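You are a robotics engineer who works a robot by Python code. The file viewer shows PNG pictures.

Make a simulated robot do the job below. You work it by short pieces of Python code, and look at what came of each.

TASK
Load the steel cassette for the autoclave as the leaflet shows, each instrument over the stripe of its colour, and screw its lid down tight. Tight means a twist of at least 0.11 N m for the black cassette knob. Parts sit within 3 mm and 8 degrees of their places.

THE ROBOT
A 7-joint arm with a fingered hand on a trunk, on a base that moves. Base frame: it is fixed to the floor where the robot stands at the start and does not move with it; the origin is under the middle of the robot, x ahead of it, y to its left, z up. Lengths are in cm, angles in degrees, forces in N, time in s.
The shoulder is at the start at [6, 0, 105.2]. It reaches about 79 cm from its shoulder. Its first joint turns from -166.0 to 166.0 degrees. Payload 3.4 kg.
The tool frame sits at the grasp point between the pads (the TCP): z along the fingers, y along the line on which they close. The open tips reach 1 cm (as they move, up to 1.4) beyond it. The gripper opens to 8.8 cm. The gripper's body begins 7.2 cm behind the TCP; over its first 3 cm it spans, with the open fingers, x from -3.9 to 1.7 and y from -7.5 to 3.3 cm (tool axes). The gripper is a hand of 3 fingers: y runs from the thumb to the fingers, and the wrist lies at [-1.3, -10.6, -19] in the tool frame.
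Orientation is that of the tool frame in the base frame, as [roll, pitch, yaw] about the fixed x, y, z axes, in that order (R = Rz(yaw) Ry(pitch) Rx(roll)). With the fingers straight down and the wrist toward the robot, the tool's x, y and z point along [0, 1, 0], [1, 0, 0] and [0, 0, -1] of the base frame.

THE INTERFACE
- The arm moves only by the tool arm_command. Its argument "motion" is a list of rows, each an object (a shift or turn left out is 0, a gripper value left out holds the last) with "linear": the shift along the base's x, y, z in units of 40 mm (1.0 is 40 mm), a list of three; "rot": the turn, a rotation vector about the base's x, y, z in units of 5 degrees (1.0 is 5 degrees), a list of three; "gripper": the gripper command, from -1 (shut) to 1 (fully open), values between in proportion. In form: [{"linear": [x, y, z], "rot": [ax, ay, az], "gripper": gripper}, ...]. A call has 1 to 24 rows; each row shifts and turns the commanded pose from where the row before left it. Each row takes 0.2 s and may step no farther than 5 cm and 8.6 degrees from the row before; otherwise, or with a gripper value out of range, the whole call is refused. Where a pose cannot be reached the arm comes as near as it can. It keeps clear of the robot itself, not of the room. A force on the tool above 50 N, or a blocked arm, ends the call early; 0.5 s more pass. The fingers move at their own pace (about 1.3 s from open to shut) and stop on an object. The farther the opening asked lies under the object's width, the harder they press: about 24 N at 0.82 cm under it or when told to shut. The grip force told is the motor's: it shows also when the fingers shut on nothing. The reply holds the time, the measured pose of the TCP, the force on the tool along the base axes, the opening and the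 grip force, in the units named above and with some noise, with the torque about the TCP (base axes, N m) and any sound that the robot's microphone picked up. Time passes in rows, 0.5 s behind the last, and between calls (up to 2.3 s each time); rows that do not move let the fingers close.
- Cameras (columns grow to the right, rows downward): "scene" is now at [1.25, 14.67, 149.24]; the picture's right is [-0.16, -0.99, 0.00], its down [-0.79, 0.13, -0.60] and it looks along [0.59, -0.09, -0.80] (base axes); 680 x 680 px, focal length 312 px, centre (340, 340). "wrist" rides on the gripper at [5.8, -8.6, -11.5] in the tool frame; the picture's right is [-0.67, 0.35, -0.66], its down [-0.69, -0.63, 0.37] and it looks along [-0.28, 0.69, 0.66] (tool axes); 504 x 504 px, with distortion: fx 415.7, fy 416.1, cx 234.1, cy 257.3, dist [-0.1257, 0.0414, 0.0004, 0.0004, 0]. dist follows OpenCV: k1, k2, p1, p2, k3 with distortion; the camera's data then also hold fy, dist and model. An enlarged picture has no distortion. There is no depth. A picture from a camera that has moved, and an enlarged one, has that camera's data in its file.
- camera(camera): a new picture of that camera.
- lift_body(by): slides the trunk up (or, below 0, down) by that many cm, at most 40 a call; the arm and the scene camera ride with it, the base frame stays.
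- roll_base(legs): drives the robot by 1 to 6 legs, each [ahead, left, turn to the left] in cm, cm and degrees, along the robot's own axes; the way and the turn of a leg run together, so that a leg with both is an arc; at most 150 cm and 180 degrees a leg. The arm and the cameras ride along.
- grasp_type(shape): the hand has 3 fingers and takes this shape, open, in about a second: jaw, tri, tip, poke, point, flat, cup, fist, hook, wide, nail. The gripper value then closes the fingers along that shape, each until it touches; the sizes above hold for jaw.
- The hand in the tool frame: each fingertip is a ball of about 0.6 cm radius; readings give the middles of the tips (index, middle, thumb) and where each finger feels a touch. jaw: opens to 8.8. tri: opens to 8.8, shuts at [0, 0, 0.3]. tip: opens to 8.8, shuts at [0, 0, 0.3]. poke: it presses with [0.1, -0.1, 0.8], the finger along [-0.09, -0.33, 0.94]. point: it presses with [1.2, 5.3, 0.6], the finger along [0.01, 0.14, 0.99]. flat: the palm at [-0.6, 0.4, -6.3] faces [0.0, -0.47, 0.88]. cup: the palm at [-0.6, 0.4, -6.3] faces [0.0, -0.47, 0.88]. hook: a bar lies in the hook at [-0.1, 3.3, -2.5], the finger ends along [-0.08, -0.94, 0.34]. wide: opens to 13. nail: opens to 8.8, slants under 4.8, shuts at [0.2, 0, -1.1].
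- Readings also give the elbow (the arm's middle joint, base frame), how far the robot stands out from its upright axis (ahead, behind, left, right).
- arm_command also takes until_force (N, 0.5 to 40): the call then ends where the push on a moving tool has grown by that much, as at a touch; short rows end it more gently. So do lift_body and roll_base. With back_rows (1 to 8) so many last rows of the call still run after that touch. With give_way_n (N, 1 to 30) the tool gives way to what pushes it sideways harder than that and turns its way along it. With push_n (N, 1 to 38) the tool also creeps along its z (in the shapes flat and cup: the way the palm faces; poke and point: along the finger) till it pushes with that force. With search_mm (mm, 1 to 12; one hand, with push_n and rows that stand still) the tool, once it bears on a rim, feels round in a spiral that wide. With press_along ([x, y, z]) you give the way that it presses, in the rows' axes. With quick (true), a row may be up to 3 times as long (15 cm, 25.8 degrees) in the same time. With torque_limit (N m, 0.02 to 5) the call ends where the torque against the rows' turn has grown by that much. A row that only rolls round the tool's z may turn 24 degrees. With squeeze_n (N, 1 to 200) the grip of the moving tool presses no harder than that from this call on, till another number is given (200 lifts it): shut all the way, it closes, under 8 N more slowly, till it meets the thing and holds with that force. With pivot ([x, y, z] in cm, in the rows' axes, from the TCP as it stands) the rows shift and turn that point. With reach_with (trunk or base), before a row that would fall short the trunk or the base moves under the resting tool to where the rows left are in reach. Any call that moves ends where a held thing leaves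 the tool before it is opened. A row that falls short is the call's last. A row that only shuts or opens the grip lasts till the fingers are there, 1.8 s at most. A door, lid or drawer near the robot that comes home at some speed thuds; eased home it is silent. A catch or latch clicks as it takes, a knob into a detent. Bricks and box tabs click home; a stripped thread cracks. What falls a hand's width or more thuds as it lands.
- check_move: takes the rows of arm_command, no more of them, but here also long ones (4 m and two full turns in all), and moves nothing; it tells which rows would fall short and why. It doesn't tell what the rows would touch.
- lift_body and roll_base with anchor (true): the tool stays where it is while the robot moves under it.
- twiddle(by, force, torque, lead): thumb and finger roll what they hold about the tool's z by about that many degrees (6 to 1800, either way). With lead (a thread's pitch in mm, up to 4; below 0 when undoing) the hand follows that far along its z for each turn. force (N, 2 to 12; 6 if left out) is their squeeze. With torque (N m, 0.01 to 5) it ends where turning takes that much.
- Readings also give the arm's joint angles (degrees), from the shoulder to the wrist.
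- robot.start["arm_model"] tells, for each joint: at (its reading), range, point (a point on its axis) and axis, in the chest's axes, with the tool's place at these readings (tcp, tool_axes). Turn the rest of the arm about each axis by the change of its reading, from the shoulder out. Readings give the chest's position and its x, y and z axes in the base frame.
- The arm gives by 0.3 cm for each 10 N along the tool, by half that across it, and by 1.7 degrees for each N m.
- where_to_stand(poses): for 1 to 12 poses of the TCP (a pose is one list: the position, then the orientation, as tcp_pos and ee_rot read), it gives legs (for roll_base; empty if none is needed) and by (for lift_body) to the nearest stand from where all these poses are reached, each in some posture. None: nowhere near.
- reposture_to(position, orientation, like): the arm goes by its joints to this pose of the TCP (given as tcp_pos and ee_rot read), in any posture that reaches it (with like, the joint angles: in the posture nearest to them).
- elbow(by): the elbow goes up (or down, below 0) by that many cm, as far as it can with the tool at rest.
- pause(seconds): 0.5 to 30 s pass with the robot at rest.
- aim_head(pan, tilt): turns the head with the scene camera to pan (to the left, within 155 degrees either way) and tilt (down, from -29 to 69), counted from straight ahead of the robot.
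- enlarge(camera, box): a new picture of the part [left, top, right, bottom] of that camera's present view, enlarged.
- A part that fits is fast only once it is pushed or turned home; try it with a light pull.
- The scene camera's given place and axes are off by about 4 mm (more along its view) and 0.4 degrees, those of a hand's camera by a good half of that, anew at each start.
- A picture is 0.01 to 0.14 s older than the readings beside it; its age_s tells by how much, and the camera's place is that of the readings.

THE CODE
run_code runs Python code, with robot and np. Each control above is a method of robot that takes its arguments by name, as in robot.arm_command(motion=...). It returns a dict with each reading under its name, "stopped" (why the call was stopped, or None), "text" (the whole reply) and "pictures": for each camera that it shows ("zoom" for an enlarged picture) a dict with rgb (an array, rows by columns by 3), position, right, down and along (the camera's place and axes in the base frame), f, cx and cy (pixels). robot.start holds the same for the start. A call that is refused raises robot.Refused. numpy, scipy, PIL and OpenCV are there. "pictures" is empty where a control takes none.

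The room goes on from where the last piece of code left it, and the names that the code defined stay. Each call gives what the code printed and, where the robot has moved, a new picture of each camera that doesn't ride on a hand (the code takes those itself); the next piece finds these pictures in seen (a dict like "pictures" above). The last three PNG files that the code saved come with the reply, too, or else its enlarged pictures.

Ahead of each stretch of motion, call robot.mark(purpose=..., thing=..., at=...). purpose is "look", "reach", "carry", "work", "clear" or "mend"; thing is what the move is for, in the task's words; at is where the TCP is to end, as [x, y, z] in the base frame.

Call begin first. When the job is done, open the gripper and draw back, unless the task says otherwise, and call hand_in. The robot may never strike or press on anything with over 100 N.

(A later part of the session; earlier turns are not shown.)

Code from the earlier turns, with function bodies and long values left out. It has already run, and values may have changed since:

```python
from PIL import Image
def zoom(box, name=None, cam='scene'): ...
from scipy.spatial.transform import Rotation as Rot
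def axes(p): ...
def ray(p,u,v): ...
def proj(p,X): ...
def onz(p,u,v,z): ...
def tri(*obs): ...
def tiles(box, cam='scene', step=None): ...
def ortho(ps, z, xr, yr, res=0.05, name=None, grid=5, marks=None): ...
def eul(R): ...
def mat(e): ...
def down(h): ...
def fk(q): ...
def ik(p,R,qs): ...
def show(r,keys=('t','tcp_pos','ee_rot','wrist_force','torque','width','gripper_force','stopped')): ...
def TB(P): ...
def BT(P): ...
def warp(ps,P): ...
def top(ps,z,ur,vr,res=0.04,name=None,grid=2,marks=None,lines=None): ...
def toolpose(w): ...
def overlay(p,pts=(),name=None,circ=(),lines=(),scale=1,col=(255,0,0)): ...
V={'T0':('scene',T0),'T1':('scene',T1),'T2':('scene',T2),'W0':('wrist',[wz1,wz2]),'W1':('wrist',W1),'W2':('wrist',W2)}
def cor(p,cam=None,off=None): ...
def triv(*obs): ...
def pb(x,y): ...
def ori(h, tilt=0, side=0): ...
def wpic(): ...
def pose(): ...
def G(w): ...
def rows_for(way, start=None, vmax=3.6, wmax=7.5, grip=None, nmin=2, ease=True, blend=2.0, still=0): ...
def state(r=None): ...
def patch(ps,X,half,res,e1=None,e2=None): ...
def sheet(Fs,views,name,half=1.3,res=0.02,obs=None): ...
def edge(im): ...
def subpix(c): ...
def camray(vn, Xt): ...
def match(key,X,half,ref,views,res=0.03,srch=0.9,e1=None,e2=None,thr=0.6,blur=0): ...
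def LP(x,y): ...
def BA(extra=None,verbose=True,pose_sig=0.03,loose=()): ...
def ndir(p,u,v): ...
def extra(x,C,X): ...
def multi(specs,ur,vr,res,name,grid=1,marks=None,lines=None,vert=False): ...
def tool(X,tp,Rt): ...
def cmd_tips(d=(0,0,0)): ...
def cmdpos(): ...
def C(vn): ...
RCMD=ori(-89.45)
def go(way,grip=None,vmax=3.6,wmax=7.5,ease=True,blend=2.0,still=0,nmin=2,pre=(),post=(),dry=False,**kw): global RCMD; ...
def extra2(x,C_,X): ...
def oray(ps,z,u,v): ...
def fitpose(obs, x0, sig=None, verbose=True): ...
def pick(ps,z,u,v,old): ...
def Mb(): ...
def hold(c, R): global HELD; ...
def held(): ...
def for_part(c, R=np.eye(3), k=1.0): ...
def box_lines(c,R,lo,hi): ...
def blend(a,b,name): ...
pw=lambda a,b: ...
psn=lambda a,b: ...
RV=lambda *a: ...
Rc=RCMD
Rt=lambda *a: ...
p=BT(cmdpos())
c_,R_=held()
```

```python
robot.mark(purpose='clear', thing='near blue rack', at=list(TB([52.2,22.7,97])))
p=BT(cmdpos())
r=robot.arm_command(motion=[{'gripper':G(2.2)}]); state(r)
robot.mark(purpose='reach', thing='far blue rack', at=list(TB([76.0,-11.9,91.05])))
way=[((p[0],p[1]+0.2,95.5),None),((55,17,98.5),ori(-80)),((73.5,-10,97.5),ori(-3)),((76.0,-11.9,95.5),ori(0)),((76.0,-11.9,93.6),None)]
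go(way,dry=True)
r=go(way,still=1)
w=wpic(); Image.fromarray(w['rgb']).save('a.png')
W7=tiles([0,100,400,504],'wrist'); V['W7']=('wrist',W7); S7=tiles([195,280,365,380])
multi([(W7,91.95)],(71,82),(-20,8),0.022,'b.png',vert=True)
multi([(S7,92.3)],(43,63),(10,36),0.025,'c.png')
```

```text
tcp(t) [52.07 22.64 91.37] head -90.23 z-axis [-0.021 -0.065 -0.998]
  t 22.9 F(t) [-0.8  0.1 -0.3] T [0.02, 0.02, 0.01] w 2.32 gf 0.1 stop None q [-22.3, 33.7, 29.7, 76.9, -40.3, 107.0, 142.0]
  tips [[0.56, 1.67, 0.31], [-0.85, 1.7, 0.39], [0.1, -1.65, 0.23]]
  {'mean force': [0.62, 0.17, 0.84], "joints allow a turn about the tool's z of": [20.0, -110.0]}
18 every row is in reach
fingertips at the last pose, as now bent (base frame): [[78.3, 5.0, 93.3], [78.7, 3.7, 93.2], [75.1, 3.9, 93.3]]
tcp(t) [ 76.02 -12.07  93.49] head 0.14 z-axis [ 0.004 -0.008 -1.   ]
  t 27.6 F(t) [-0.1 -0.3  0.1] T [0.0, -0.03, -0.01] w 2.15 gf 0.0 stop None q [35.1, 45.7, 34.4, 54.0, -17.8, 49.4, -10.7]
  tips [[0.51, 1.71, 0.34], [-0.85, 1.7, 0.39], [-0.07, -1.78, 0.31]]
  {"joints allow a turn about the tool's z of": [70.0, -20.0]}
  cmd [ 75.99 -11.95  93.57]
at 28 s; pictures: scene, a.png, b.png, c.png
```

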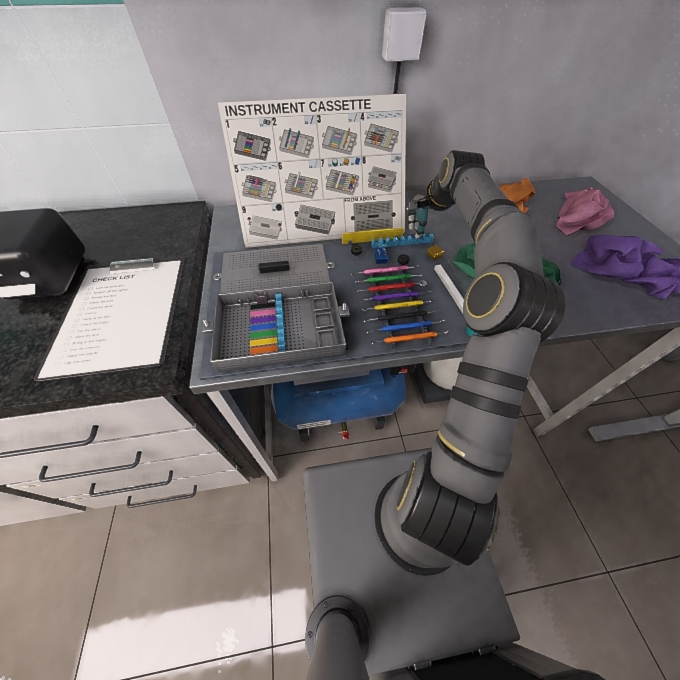

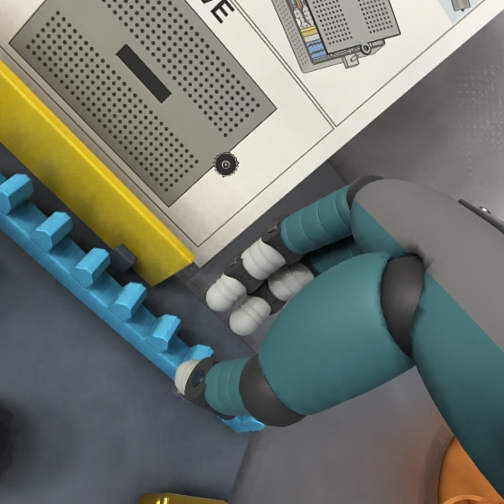

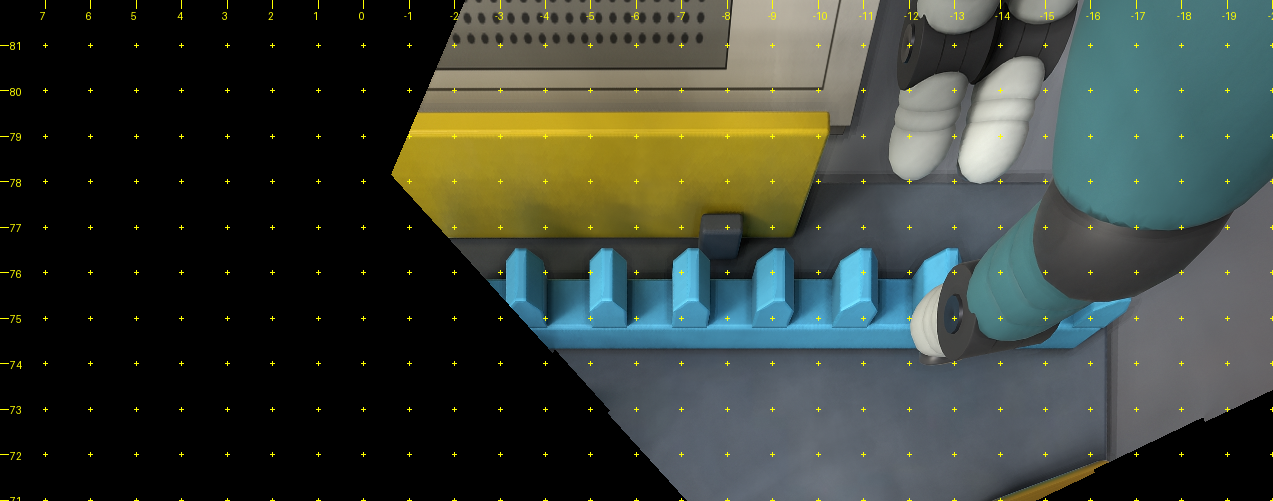

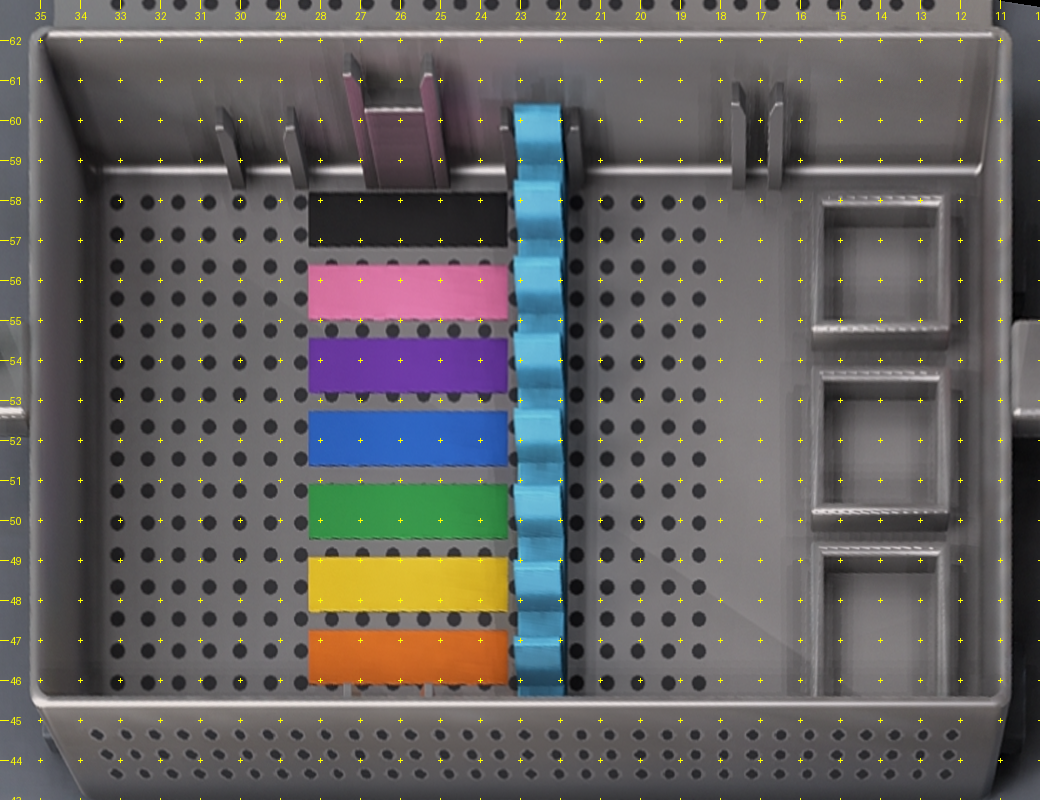

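```python
r=go([((75.92,-11.85,92.2),None),((75.92,-11.85,91.08),None)],vmax=0.6,blend=0.1,until_force=4)
r=robot.arm_command(motion=[{'gripper':-1},{}],squeeze_n=22); state(r)
w=wpic(); Image.fromarray(w['rgb']).save('a.png')
W8=tiles([0,100,400,504],'wrist'); S8=tiles([340,180,450,290])
multi([(W8,91.95),(S8,91.95)],(71,82),(-20,8),0.022,'b.png',vert=True)
```

```text
tcp(t) [ 75.72 -11.98  91.11] head 0.15 z-axis [ 0.004 -0.006 -1.   ]
  t 29.4 F(t) [-0.1  0.8  0.5] T [0.01, 0.0, -0.02] w 2.15 gf 0.2 stop None q [36.0, 45.5, 33.9, 58.8, -17.7, 44.9, -10.5]
  tips [[0.51, 1.71, 0.34], [-0.85, 1.7, 0.39], [-0.07, -1.78, 0.31]]
  {"joints allow a turn about the tool's z of": [70.0, -30.0]}
  cmd [ 75.91 -11.85  91.09]
tcp(t) [ 75.88 -11.91  91.27] head 0.12 z-axis [ 0.004 -0.006 -1.   ]
  t 31.0 F(t) [-0.5 -0.3  4.8] T [0.06, 0.02, -0.07] w 0.37 gf 21.4 stop None q [35.9, 45.5, 33.9, 58.5, -17.7, 45.1, -10.4]
  tips [[0.54, 0.47, 0.18], [-0.91, 0.66, 0.27], [-0.02, -0.65, 0.07]]
  {'mean force': [-0.03, 0.4, 1.25], 'touch': [[0.61, 0.2, 0.3], [-1.11, 0.43, 0.56], [-0.14, -0.7, 0.63]], "joints allow a turn about the tool's z of": [70.0, -30.0]}
at 31 s; pictures: scene, a.png, b.png
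```

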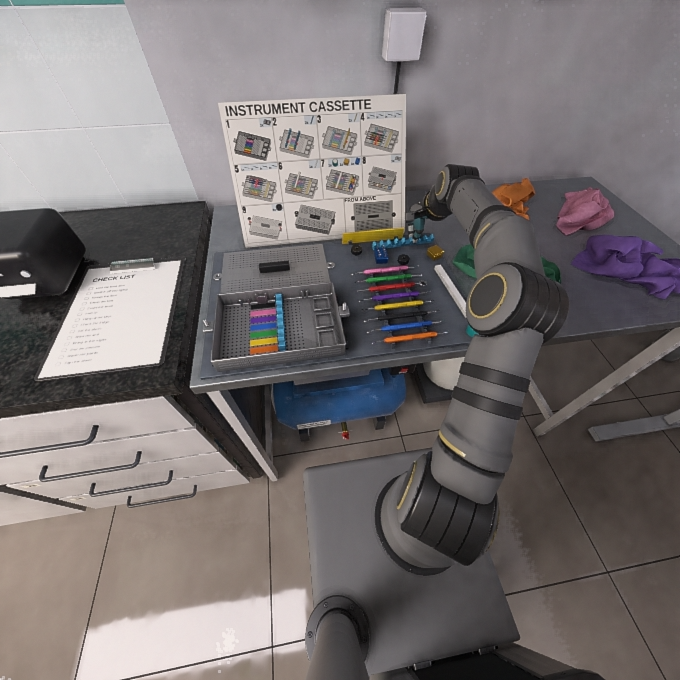

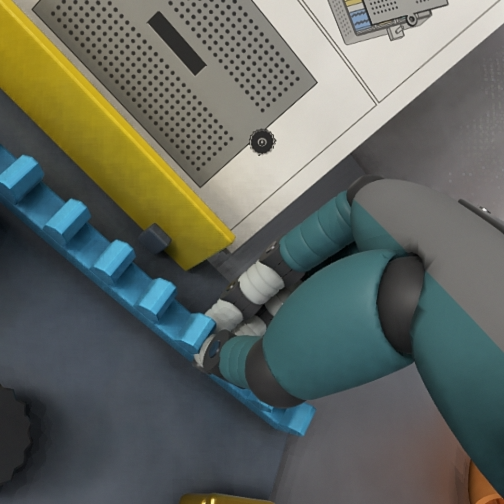

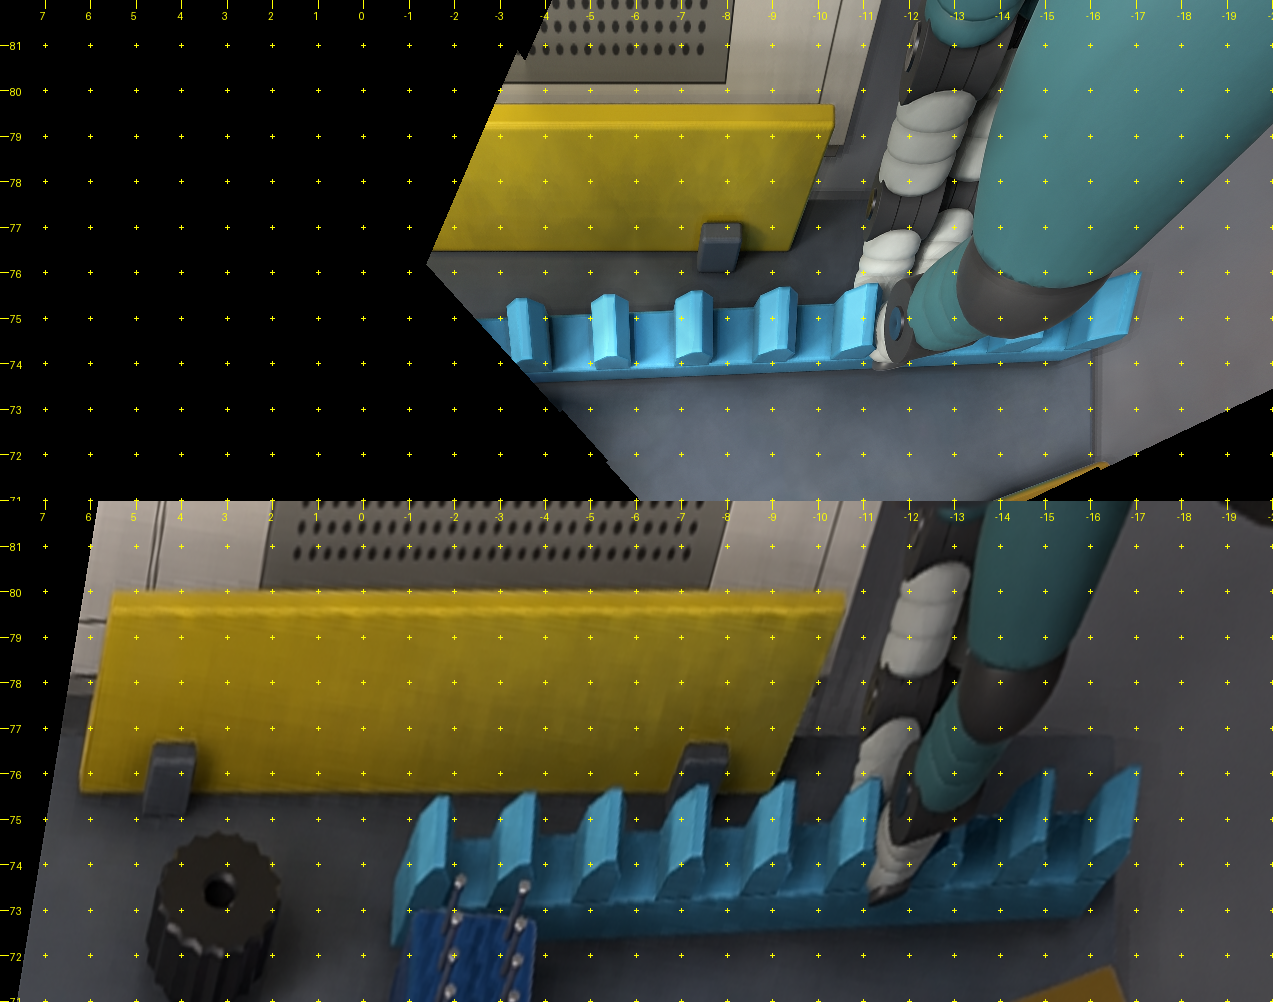

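```python
robot.mark(purpose='mend', thing='far blue rack', at=list(TB([75.9,-12.85,90.95])))
r=robot.arm_command(motion=[{'gripper':G(0.9)},{'gripper':G(1.5)},{'gripper':G(2.3)}]); state(r)
w=wpic(); Image.fromarray(w['rgb']).save('a.png')
W8=tiles([0,100,400,504],'wrist'); S8=tiles([340,180,450,290])
multi([(W8,91.95),(S8,91.95)],(71,82),(-20,8),0.022,'b.png',vert=True)
```

```text
tcp(t) [ 75.91 -11.92  91.24] head 0.14 z-axis [ 0.002 -0.006 -1.   ]
  t 33.4 F(t) [0.6 0.3 0.6] T [-0.02, 0.0, 0.0] w 2.59 gf 0.0 stop None q [35.9, 45.5, 33.9, 58.3, -17.7, 45.3, -10.5]
  tips [[0.54, 1.7, 0.32], [-1.03, 1.67, 0.38], [0.04, -2.25, 0.22]]
  {'mean force': [0.64, -0.34, 1.23], 'touch': [None, None, [0.02, -2.15, 0.34]], "joints allow a turn about the tool's z of": [70.0, -30.0]}
at 33 s; pictures: scene, a.png, b.png
```

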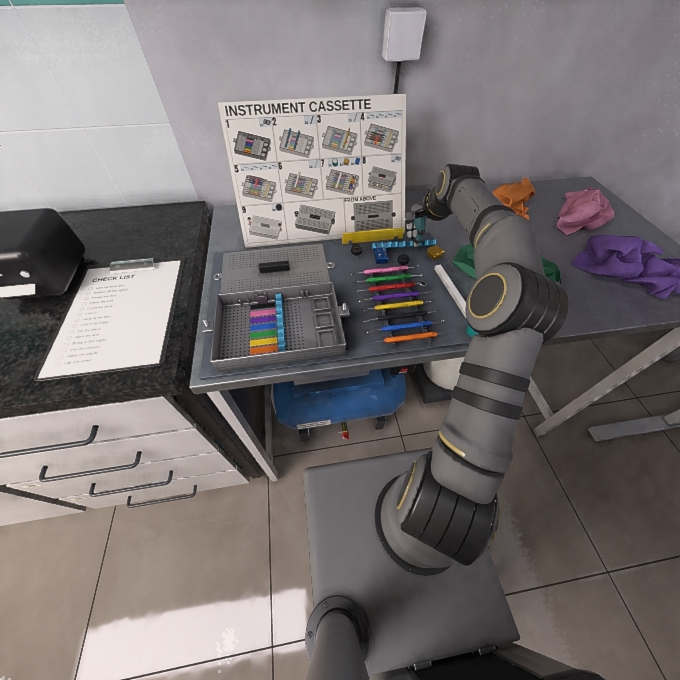

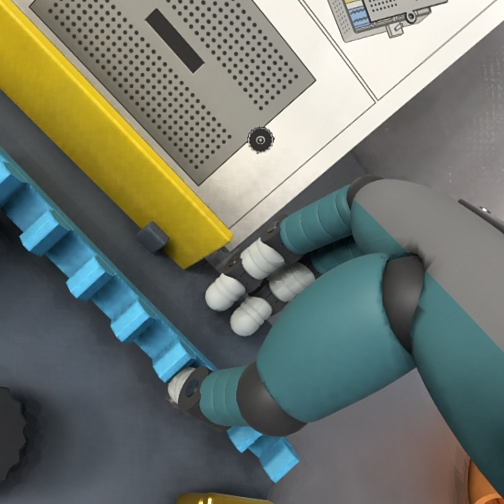

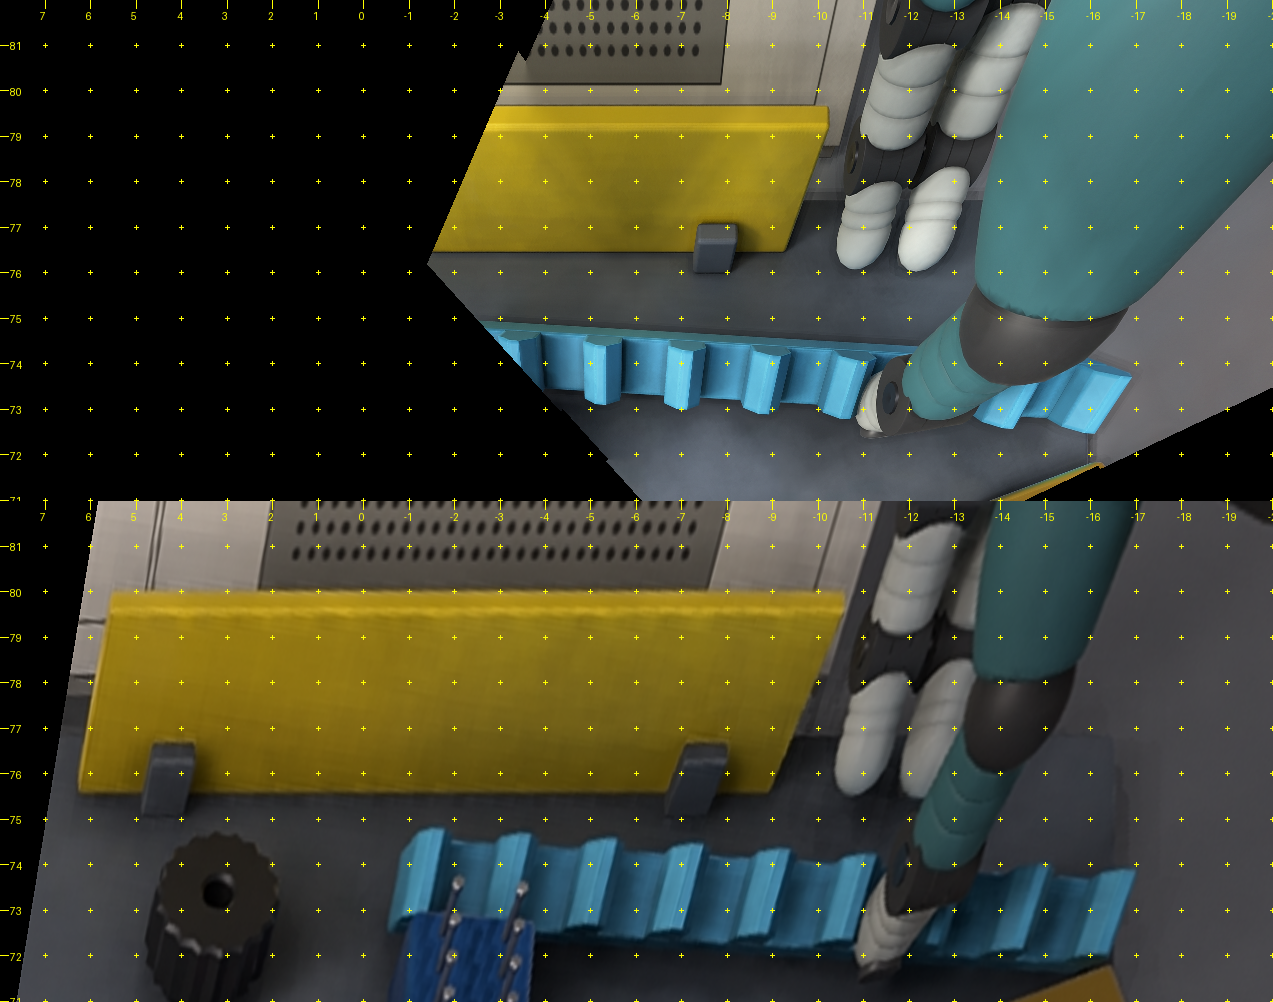

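```python
za=zoom([110,310,290,490],'a.png','wrist'); zs=zoom([395,215,445,265],'b.png')
pw=lambda a,b: oray(W8,91.95,82-b*.022,8-a*.022)
psn=lambda a,b: oray(S8,91.95,82-(b-500)*.022,8-a*.022)
obs=[]
# model: x along the rack (+v), y across (-u), z up
for k,n,f_ in [(2,(602,404),(605,347)),(1,(679,408),(688,350)),(0,(758,412),(772,355)),(-1,(840,417),(857,360)),(-4,(1090,432),(1127,377))]:
    obs+=[(pw(*n),[0.57*-1,1.9*k,1.97]),(pw(*f_),[0.57,1.9*k,1.97])]
for k,f_ in [(4,(437,829)),(3,(522,834)),(2,(607,839)),(1,(694,845)),(0,(781,850)),(-1,(869,855)),(-4,(1130,871))]:
    obs+=[(psn(*f_),[0.57,1.9*k,1.97])]
obs+=[(pw(700,334),[0.6,0,0],[0,1,0]),(pw(500,323),[0.6,0,0],[0,1,0])]
c_,R_,_=fitpose(obs,[75,-9.2,90.3,0,-40,0])
print(Rot.from_matrix(R_).as_euler('yxz',degrees=True),[c_+R_@[a,b,0] for a in(-.6,.6) for b in (-7.9,7.9)])
tp,Rt_=pose(); tipsn=BT(np.array(r['fingertips'])@Rt_.T+tp); print(tipsn,(tipsn-c_)@R_)
```

```text
fit [ 74.99  -9.07  90.31  -1.09 -43.29  -3.2 ] sd [0.02 0.01 0.03 0.23 0.72 0.13] max res 0.139
[-43.302   0.163  -3.298] [array([ 74.099, -16.933,  89.872]), array([75.008, -1.159, 89.917]), array([ 74.971, -16.985,  90.695]), array([75.88 , -1.211, 90.74 ])]
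[[ 77.609 -11.379  90.922]
 [ 77.583 -12.95   90.872]
 [ 73.66  -11.888  91.019]] [[ 2.427 -2.151 -1.432]
 [ 2.443 -3.72  -1.509]
 [-0.353 -2.886  1.323]]
at 33 s; pictures: a.png, b.png
```

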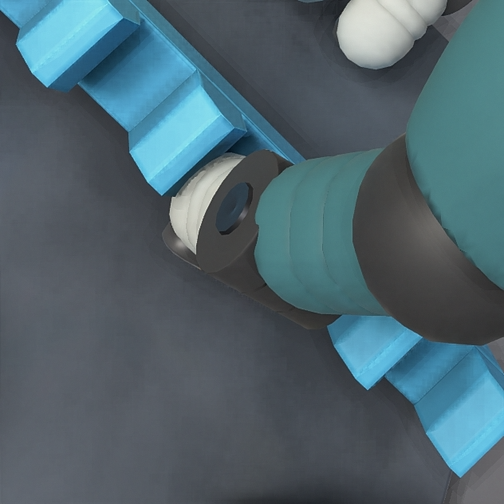

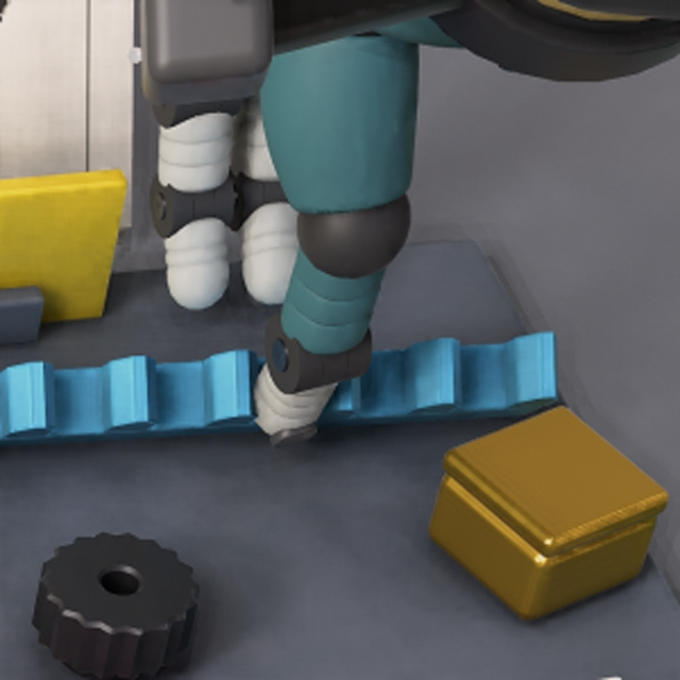

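```python
p=BT(cmdpos()); print(p)
d=lambda *a:[float(x) for x in TB(a)/4]
r=robot.arm_command(motion=[{'linear':d(-0.1,0,0.08),'gripper':G(1.8)},{'linear':d(-0.12,0,0.08),'gripper':G(1.3)},{'linear':d(-0.12,0,0.08),'gripper':G(0.8)},{'gripper':-1},{}],squeeze_n=7); state(r)
w=wpic(); Image.fromarray(w['rgb']).save('a.png')
W8=tiles([0,100,400,504],'wrist'); S8=tiles([340,180,450,290])
multi([(W8,91.95),(S8,91.95)],(71,82),(-20,8),0.022,'b.png',vert=True)
```

```text
[ 75.952 -11.868  91.085]
tcp(t) [ 75.55 -11.77  91.48] head 0.06 z-axis [ 0.003 -0.006 -1.   ]
  t 35.8 F(t) [ 1.4 -0.7  1.2] T [0.0, 0.05, 0.01] w 1.02 gf 5.3 stop None q [36.2, 44.7, 34.0, 59.7, -17.5, 44.7, -10.3]
  tips [[0.52, 0.77, 0.19], [-0.97, 0.69, 0.2], [0.02, -0.92, 0.12]]
  {'mean force': [0.08, -0.22, 1.15], 'touch': [[0.47, 0.26, 0.38], [-0.93, 0.36, 0.5], [-0.05, -0.83, 0.33]], "joints allow a turn about the tool's z of": [70.0, -30.0]}
at 36 s; pictures: scene, a.png, b.png
```

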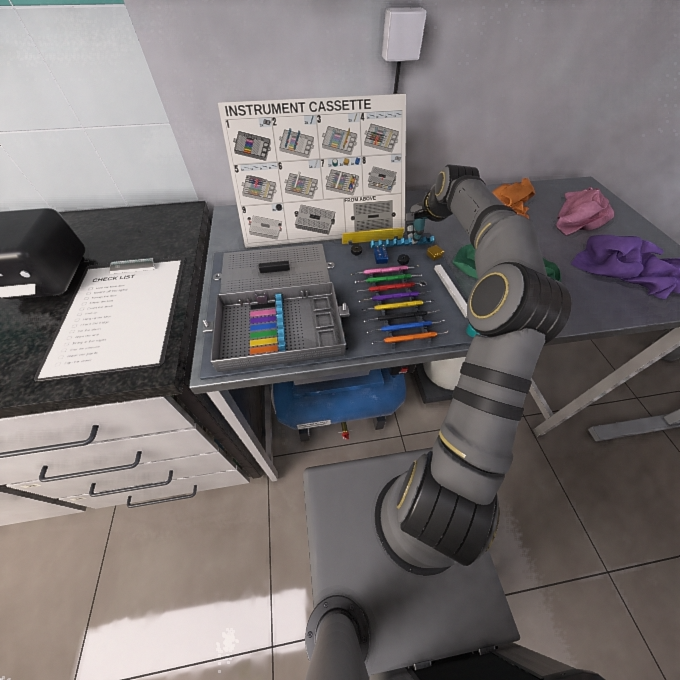

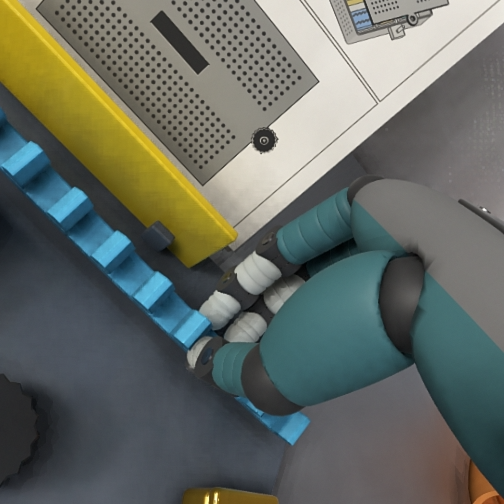

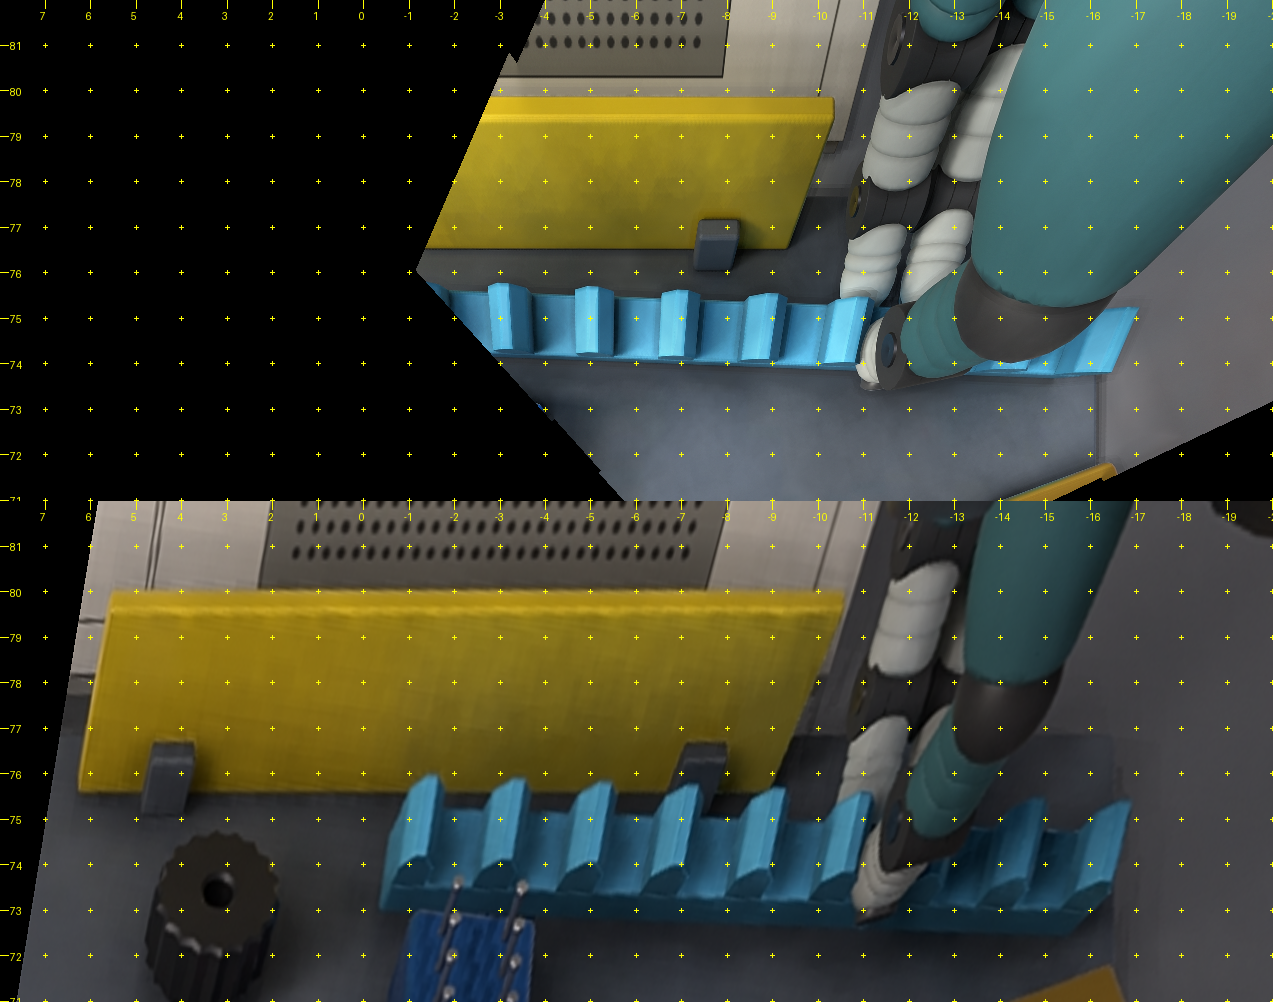

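```python
pw=lambda a,b: oray(W8,91.95,82-b*.022,8-a*.022)
psn=lambda a,b: oray(S8,91.95,82-(b-500)*.022,8-a*.022)
obs=[]
for k,n,f_ in [(3,(499,348),(496,284)),(2,(585,353),(592,287)),(1,(673,357),(685,291)),(0,(760,360),(779,295)),(-1,(847,362),(868,298)),(-4,(1110,372),(1136,308))]:
    obs+=[(pw(*n),[0.57*-1,1.9*k,1.97]),(pw(*f_),[0.57,1.9*k,1.97])]
for k,f_ in [(4,(432,775)),(3,(519,779)),(2,(606,782)),(1,(692,785)),(0,(779,788)),(-1,(866,791)),(-4,(1128,800))]:
    obs+=[(psn(*f_),[0.57,1.9*k,1.97])]
obs+=[(psn(380,909),[-0.6,7.96,0]),(psn(1075,933),[-0.6,-7.96,0])]
c_,R_,_=fitpose(obs,[75,-9.2,90.3,0,-25,0])
print(Rot.from_matrix(R_).as_euler('yxz',degrees=True),[c_+R_@[a,b,0] for a in(-.6,.6) for b in (-7.9,7.9)])
tp,Rt_=pose(); tipsn=BT(np.array(r['fingertips'])@Rt_.T+tp); print(tipsn,(tipsn-c_)@R_)
```

```text
fit [ 75.44  -8.86  90.49  -0.45 -27.3   -2.  ] sd [0.03 0.01 0.02 0.19 0.84 0.14] max res 0.135
[-27.301   0.032  -2.03 ] [array([ 74.631, -16.733,  90.207]), array([75.191, -0.943, 90.216]), array([ 75.697, -16.771,  90.757]), array([76.257, -0.981, 90.766])]
[[ 76.323 -11.253  91.293]
 [ 76.245 -12.743  91.293]
 [ 74.634 -11.754  91.361]] [[ 1.227 -2.363  0.276]
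 [ 1.204 -3.855  0.288]
 [-0.226 -2.924  1.103]]
at 36 s; pictures: none, as the robot has not moved
```

```python
r=robot.arm_command(motion=[{'linear':d(0.15,0,-0.2),'gripper':G(1.3)},{'linear':d(0.25,0,-0.1),'gripper':G(1.8)},{},{'linear':d(0.15,0,0)},{'linear':d(0.2,0,0)},{'linear':d(0.2,0,0)},{'linear':d(0.2,0,0)},{}],push_n=4); state(r)
w=wpic(); Image.fromarray(w['rgb']).save('a.png')
W8=tiles([0,100,400,504],'wrist'); S8=tiles([340,180,450,290])
multi([(W8,91.95),(S8,91.95)],(71,82),(-20,8),0.022,'b.png',vert=True)
```

```text
tcp(t) [ 76.58 -11.87  91.46] head 0.06 z-axis [ 0.001 -0.008 -1.   ]
  t 38.0 F(t) [-2.3  1.5  6.8] T [-0.05, 0.12, -0.03] w 1.58 gf 0.1 stop None q [33.7, 48.0, 33.2, 53.7, -18.3, 47.3, -10.4]
  tips [[0.48, 1.5, 0.41], [-1.05, 1.49, 0.45], [0.05, -1.63, 0.32]]
  {'touch': [None, None, [-0.08, -1.5, 0.46]], "joints allow a turn about the tool's z of": [70.0, -20.0]}
at 38 s; pictures: scene, a.png, b.png
```

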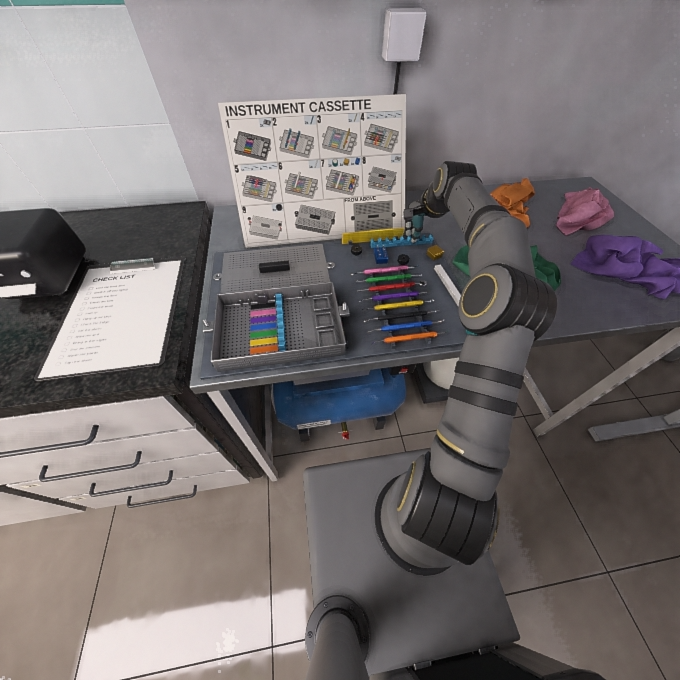

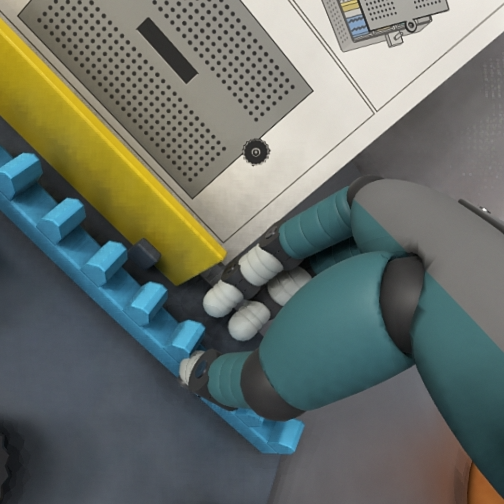

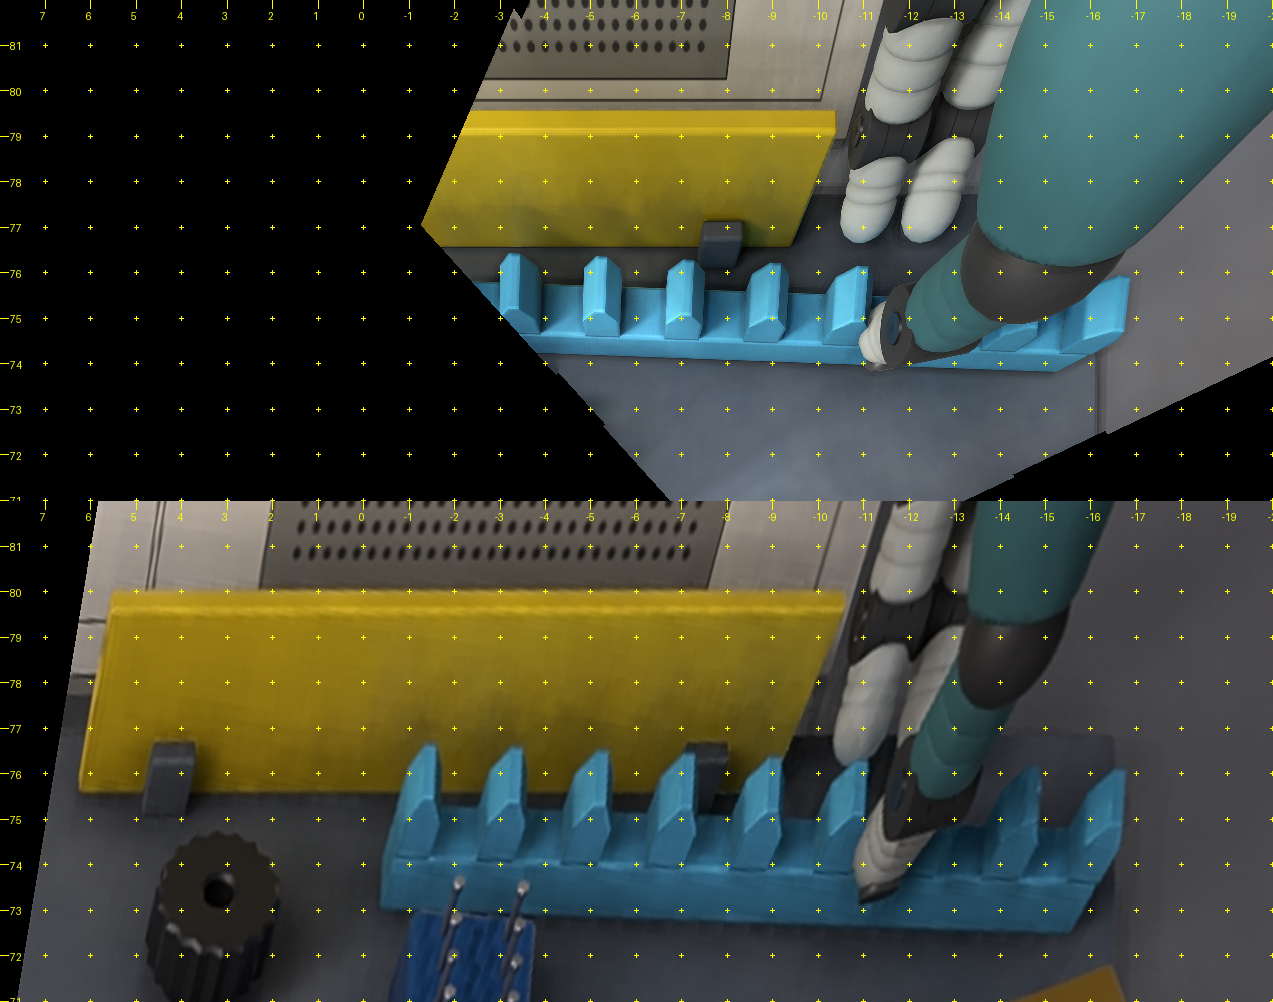

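```python
r=robot.arm_command(motion=[{'linear':d(-0.25,0,0.05),'gripper':G(1.2)},{'linear':d(-0.3,0,0.03),'gripper':G(0.6)},{'gripper':-1},{}],squeeze_n=8); state(r)
w=wpic(); Image.fromarray(w['rgb']).save('a.png')
W8=tiles([0,100,400,504],'wrist'); S8=tiles([340,180,450,290])
multi([(W8,91.95),(S8,91.95)],(71,82),(-20,8),0.022,'b.png',vert=True)
```

```text
tcp(t) [ 76.01 -11.75  91.43] head 0.05 z-axis [ 0.004 -0.005 -1.   ]
  t 39.6 F(t) [-0.8 -0.7  1. ] T [-0.02, 0.03, -0.04] w 1.24 gf 8.2 stop None q [35.1, 46.2, 33.5, 57.0, -17.8, 45.8, -10.4]
  tips [[0.47, 0.8, 0.18], [-1.05, 1.12, 0.27], [0.08, -0.77, 0.18]]
  {'mean force': [-1.41, -0.73, 2.03], 'touch': [[0.48, 0.37, 0.21], None, [-0.13, -0.73, 0.42]], "joints allow a turn about the tool's z of": [70.0, -30.0]}
at 40 s; pictures: scene, a.png, b.png
```

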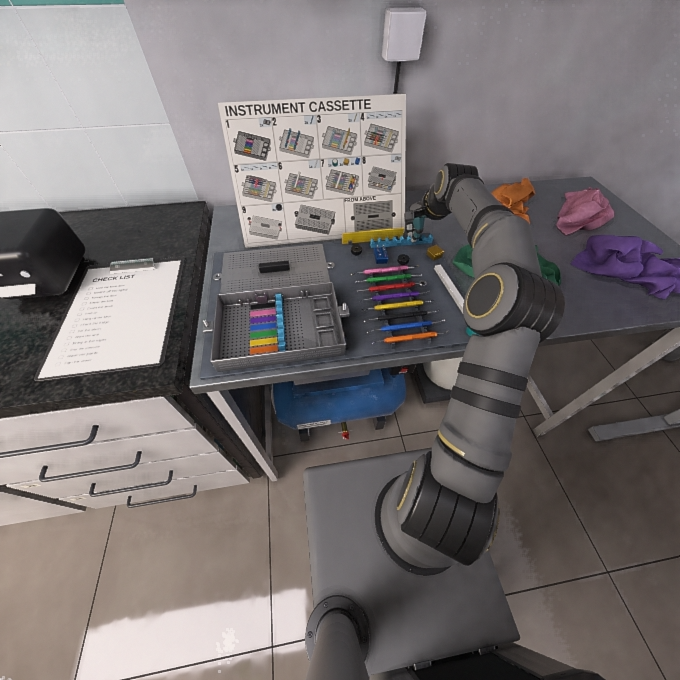

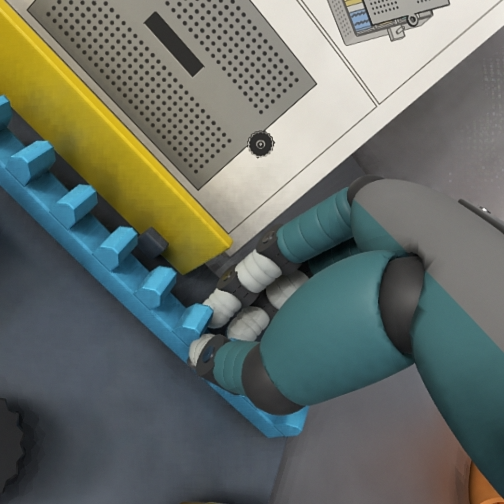

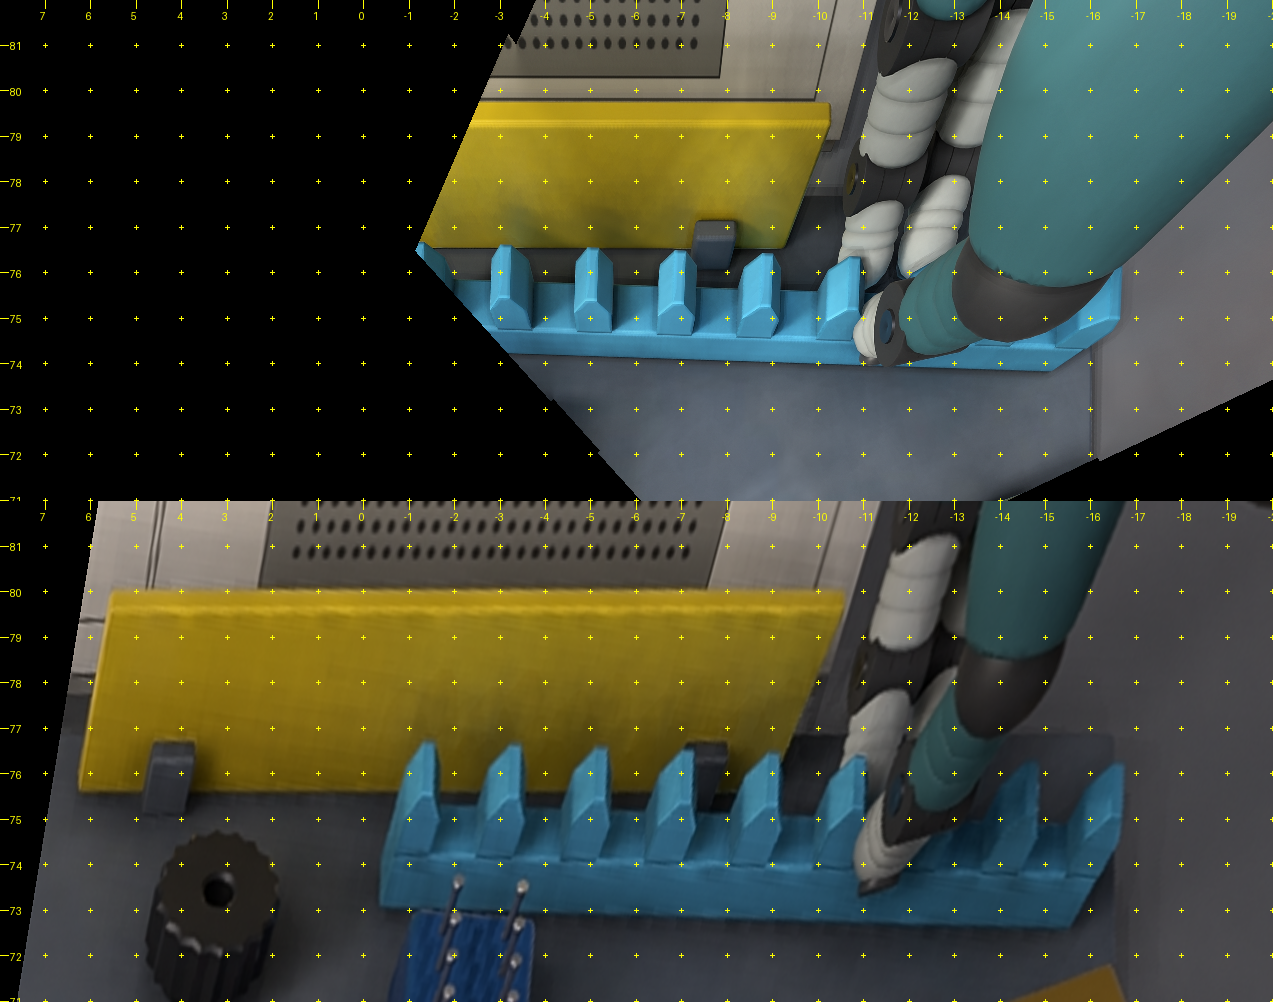

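```python
robot.mark(purpose='carry', thing='far blue rack', at=list(TB([55.6,29.9,91.7])))
wprev=wpic(); p=BT(cmdpos())
r=go([(p+[0,0,3.3],None)],vmax=1.0)
w=wpic(); blend(wprev,w,'a.png')
W8=tiles([0,60,400,504],'wrist'); S8=tiles([340,180,450,290])
multi([(W8,95.2),(S8,95.2)],(71,82),(-20,8),0.022,'b.png',vert=True)
```

```text
tcp(t) [ 76.19 -11.71  94.77] head 0.14 z-axis [ 0.004 -0.005 -1.   ]
  t 41.2 F(t) [-0.4  0.2 -0.2] T [0.0, -0.01, 0.0] w 0.78 gf 6.4 stop None q [33.4, 46.0, 33.6, 50.7, -17.4, 51.8, -10.7]
  tips [[0.47, 0.62, 0.19], [-0.89, 0.84, 0.3], [0.04, -0.67, 0.1]]
  {'touch': [[0.74, 0.17, 0.24], [-0.91, 0.46, 0.38], [-0.23, -0.67, 0.32]], "joints allow a turn about the tool's z of": [60.0, -20.0]}
  cmd [ 76.22 -11.85  94.58]
at 41 s; pictures: scene, a.png, b.png
```

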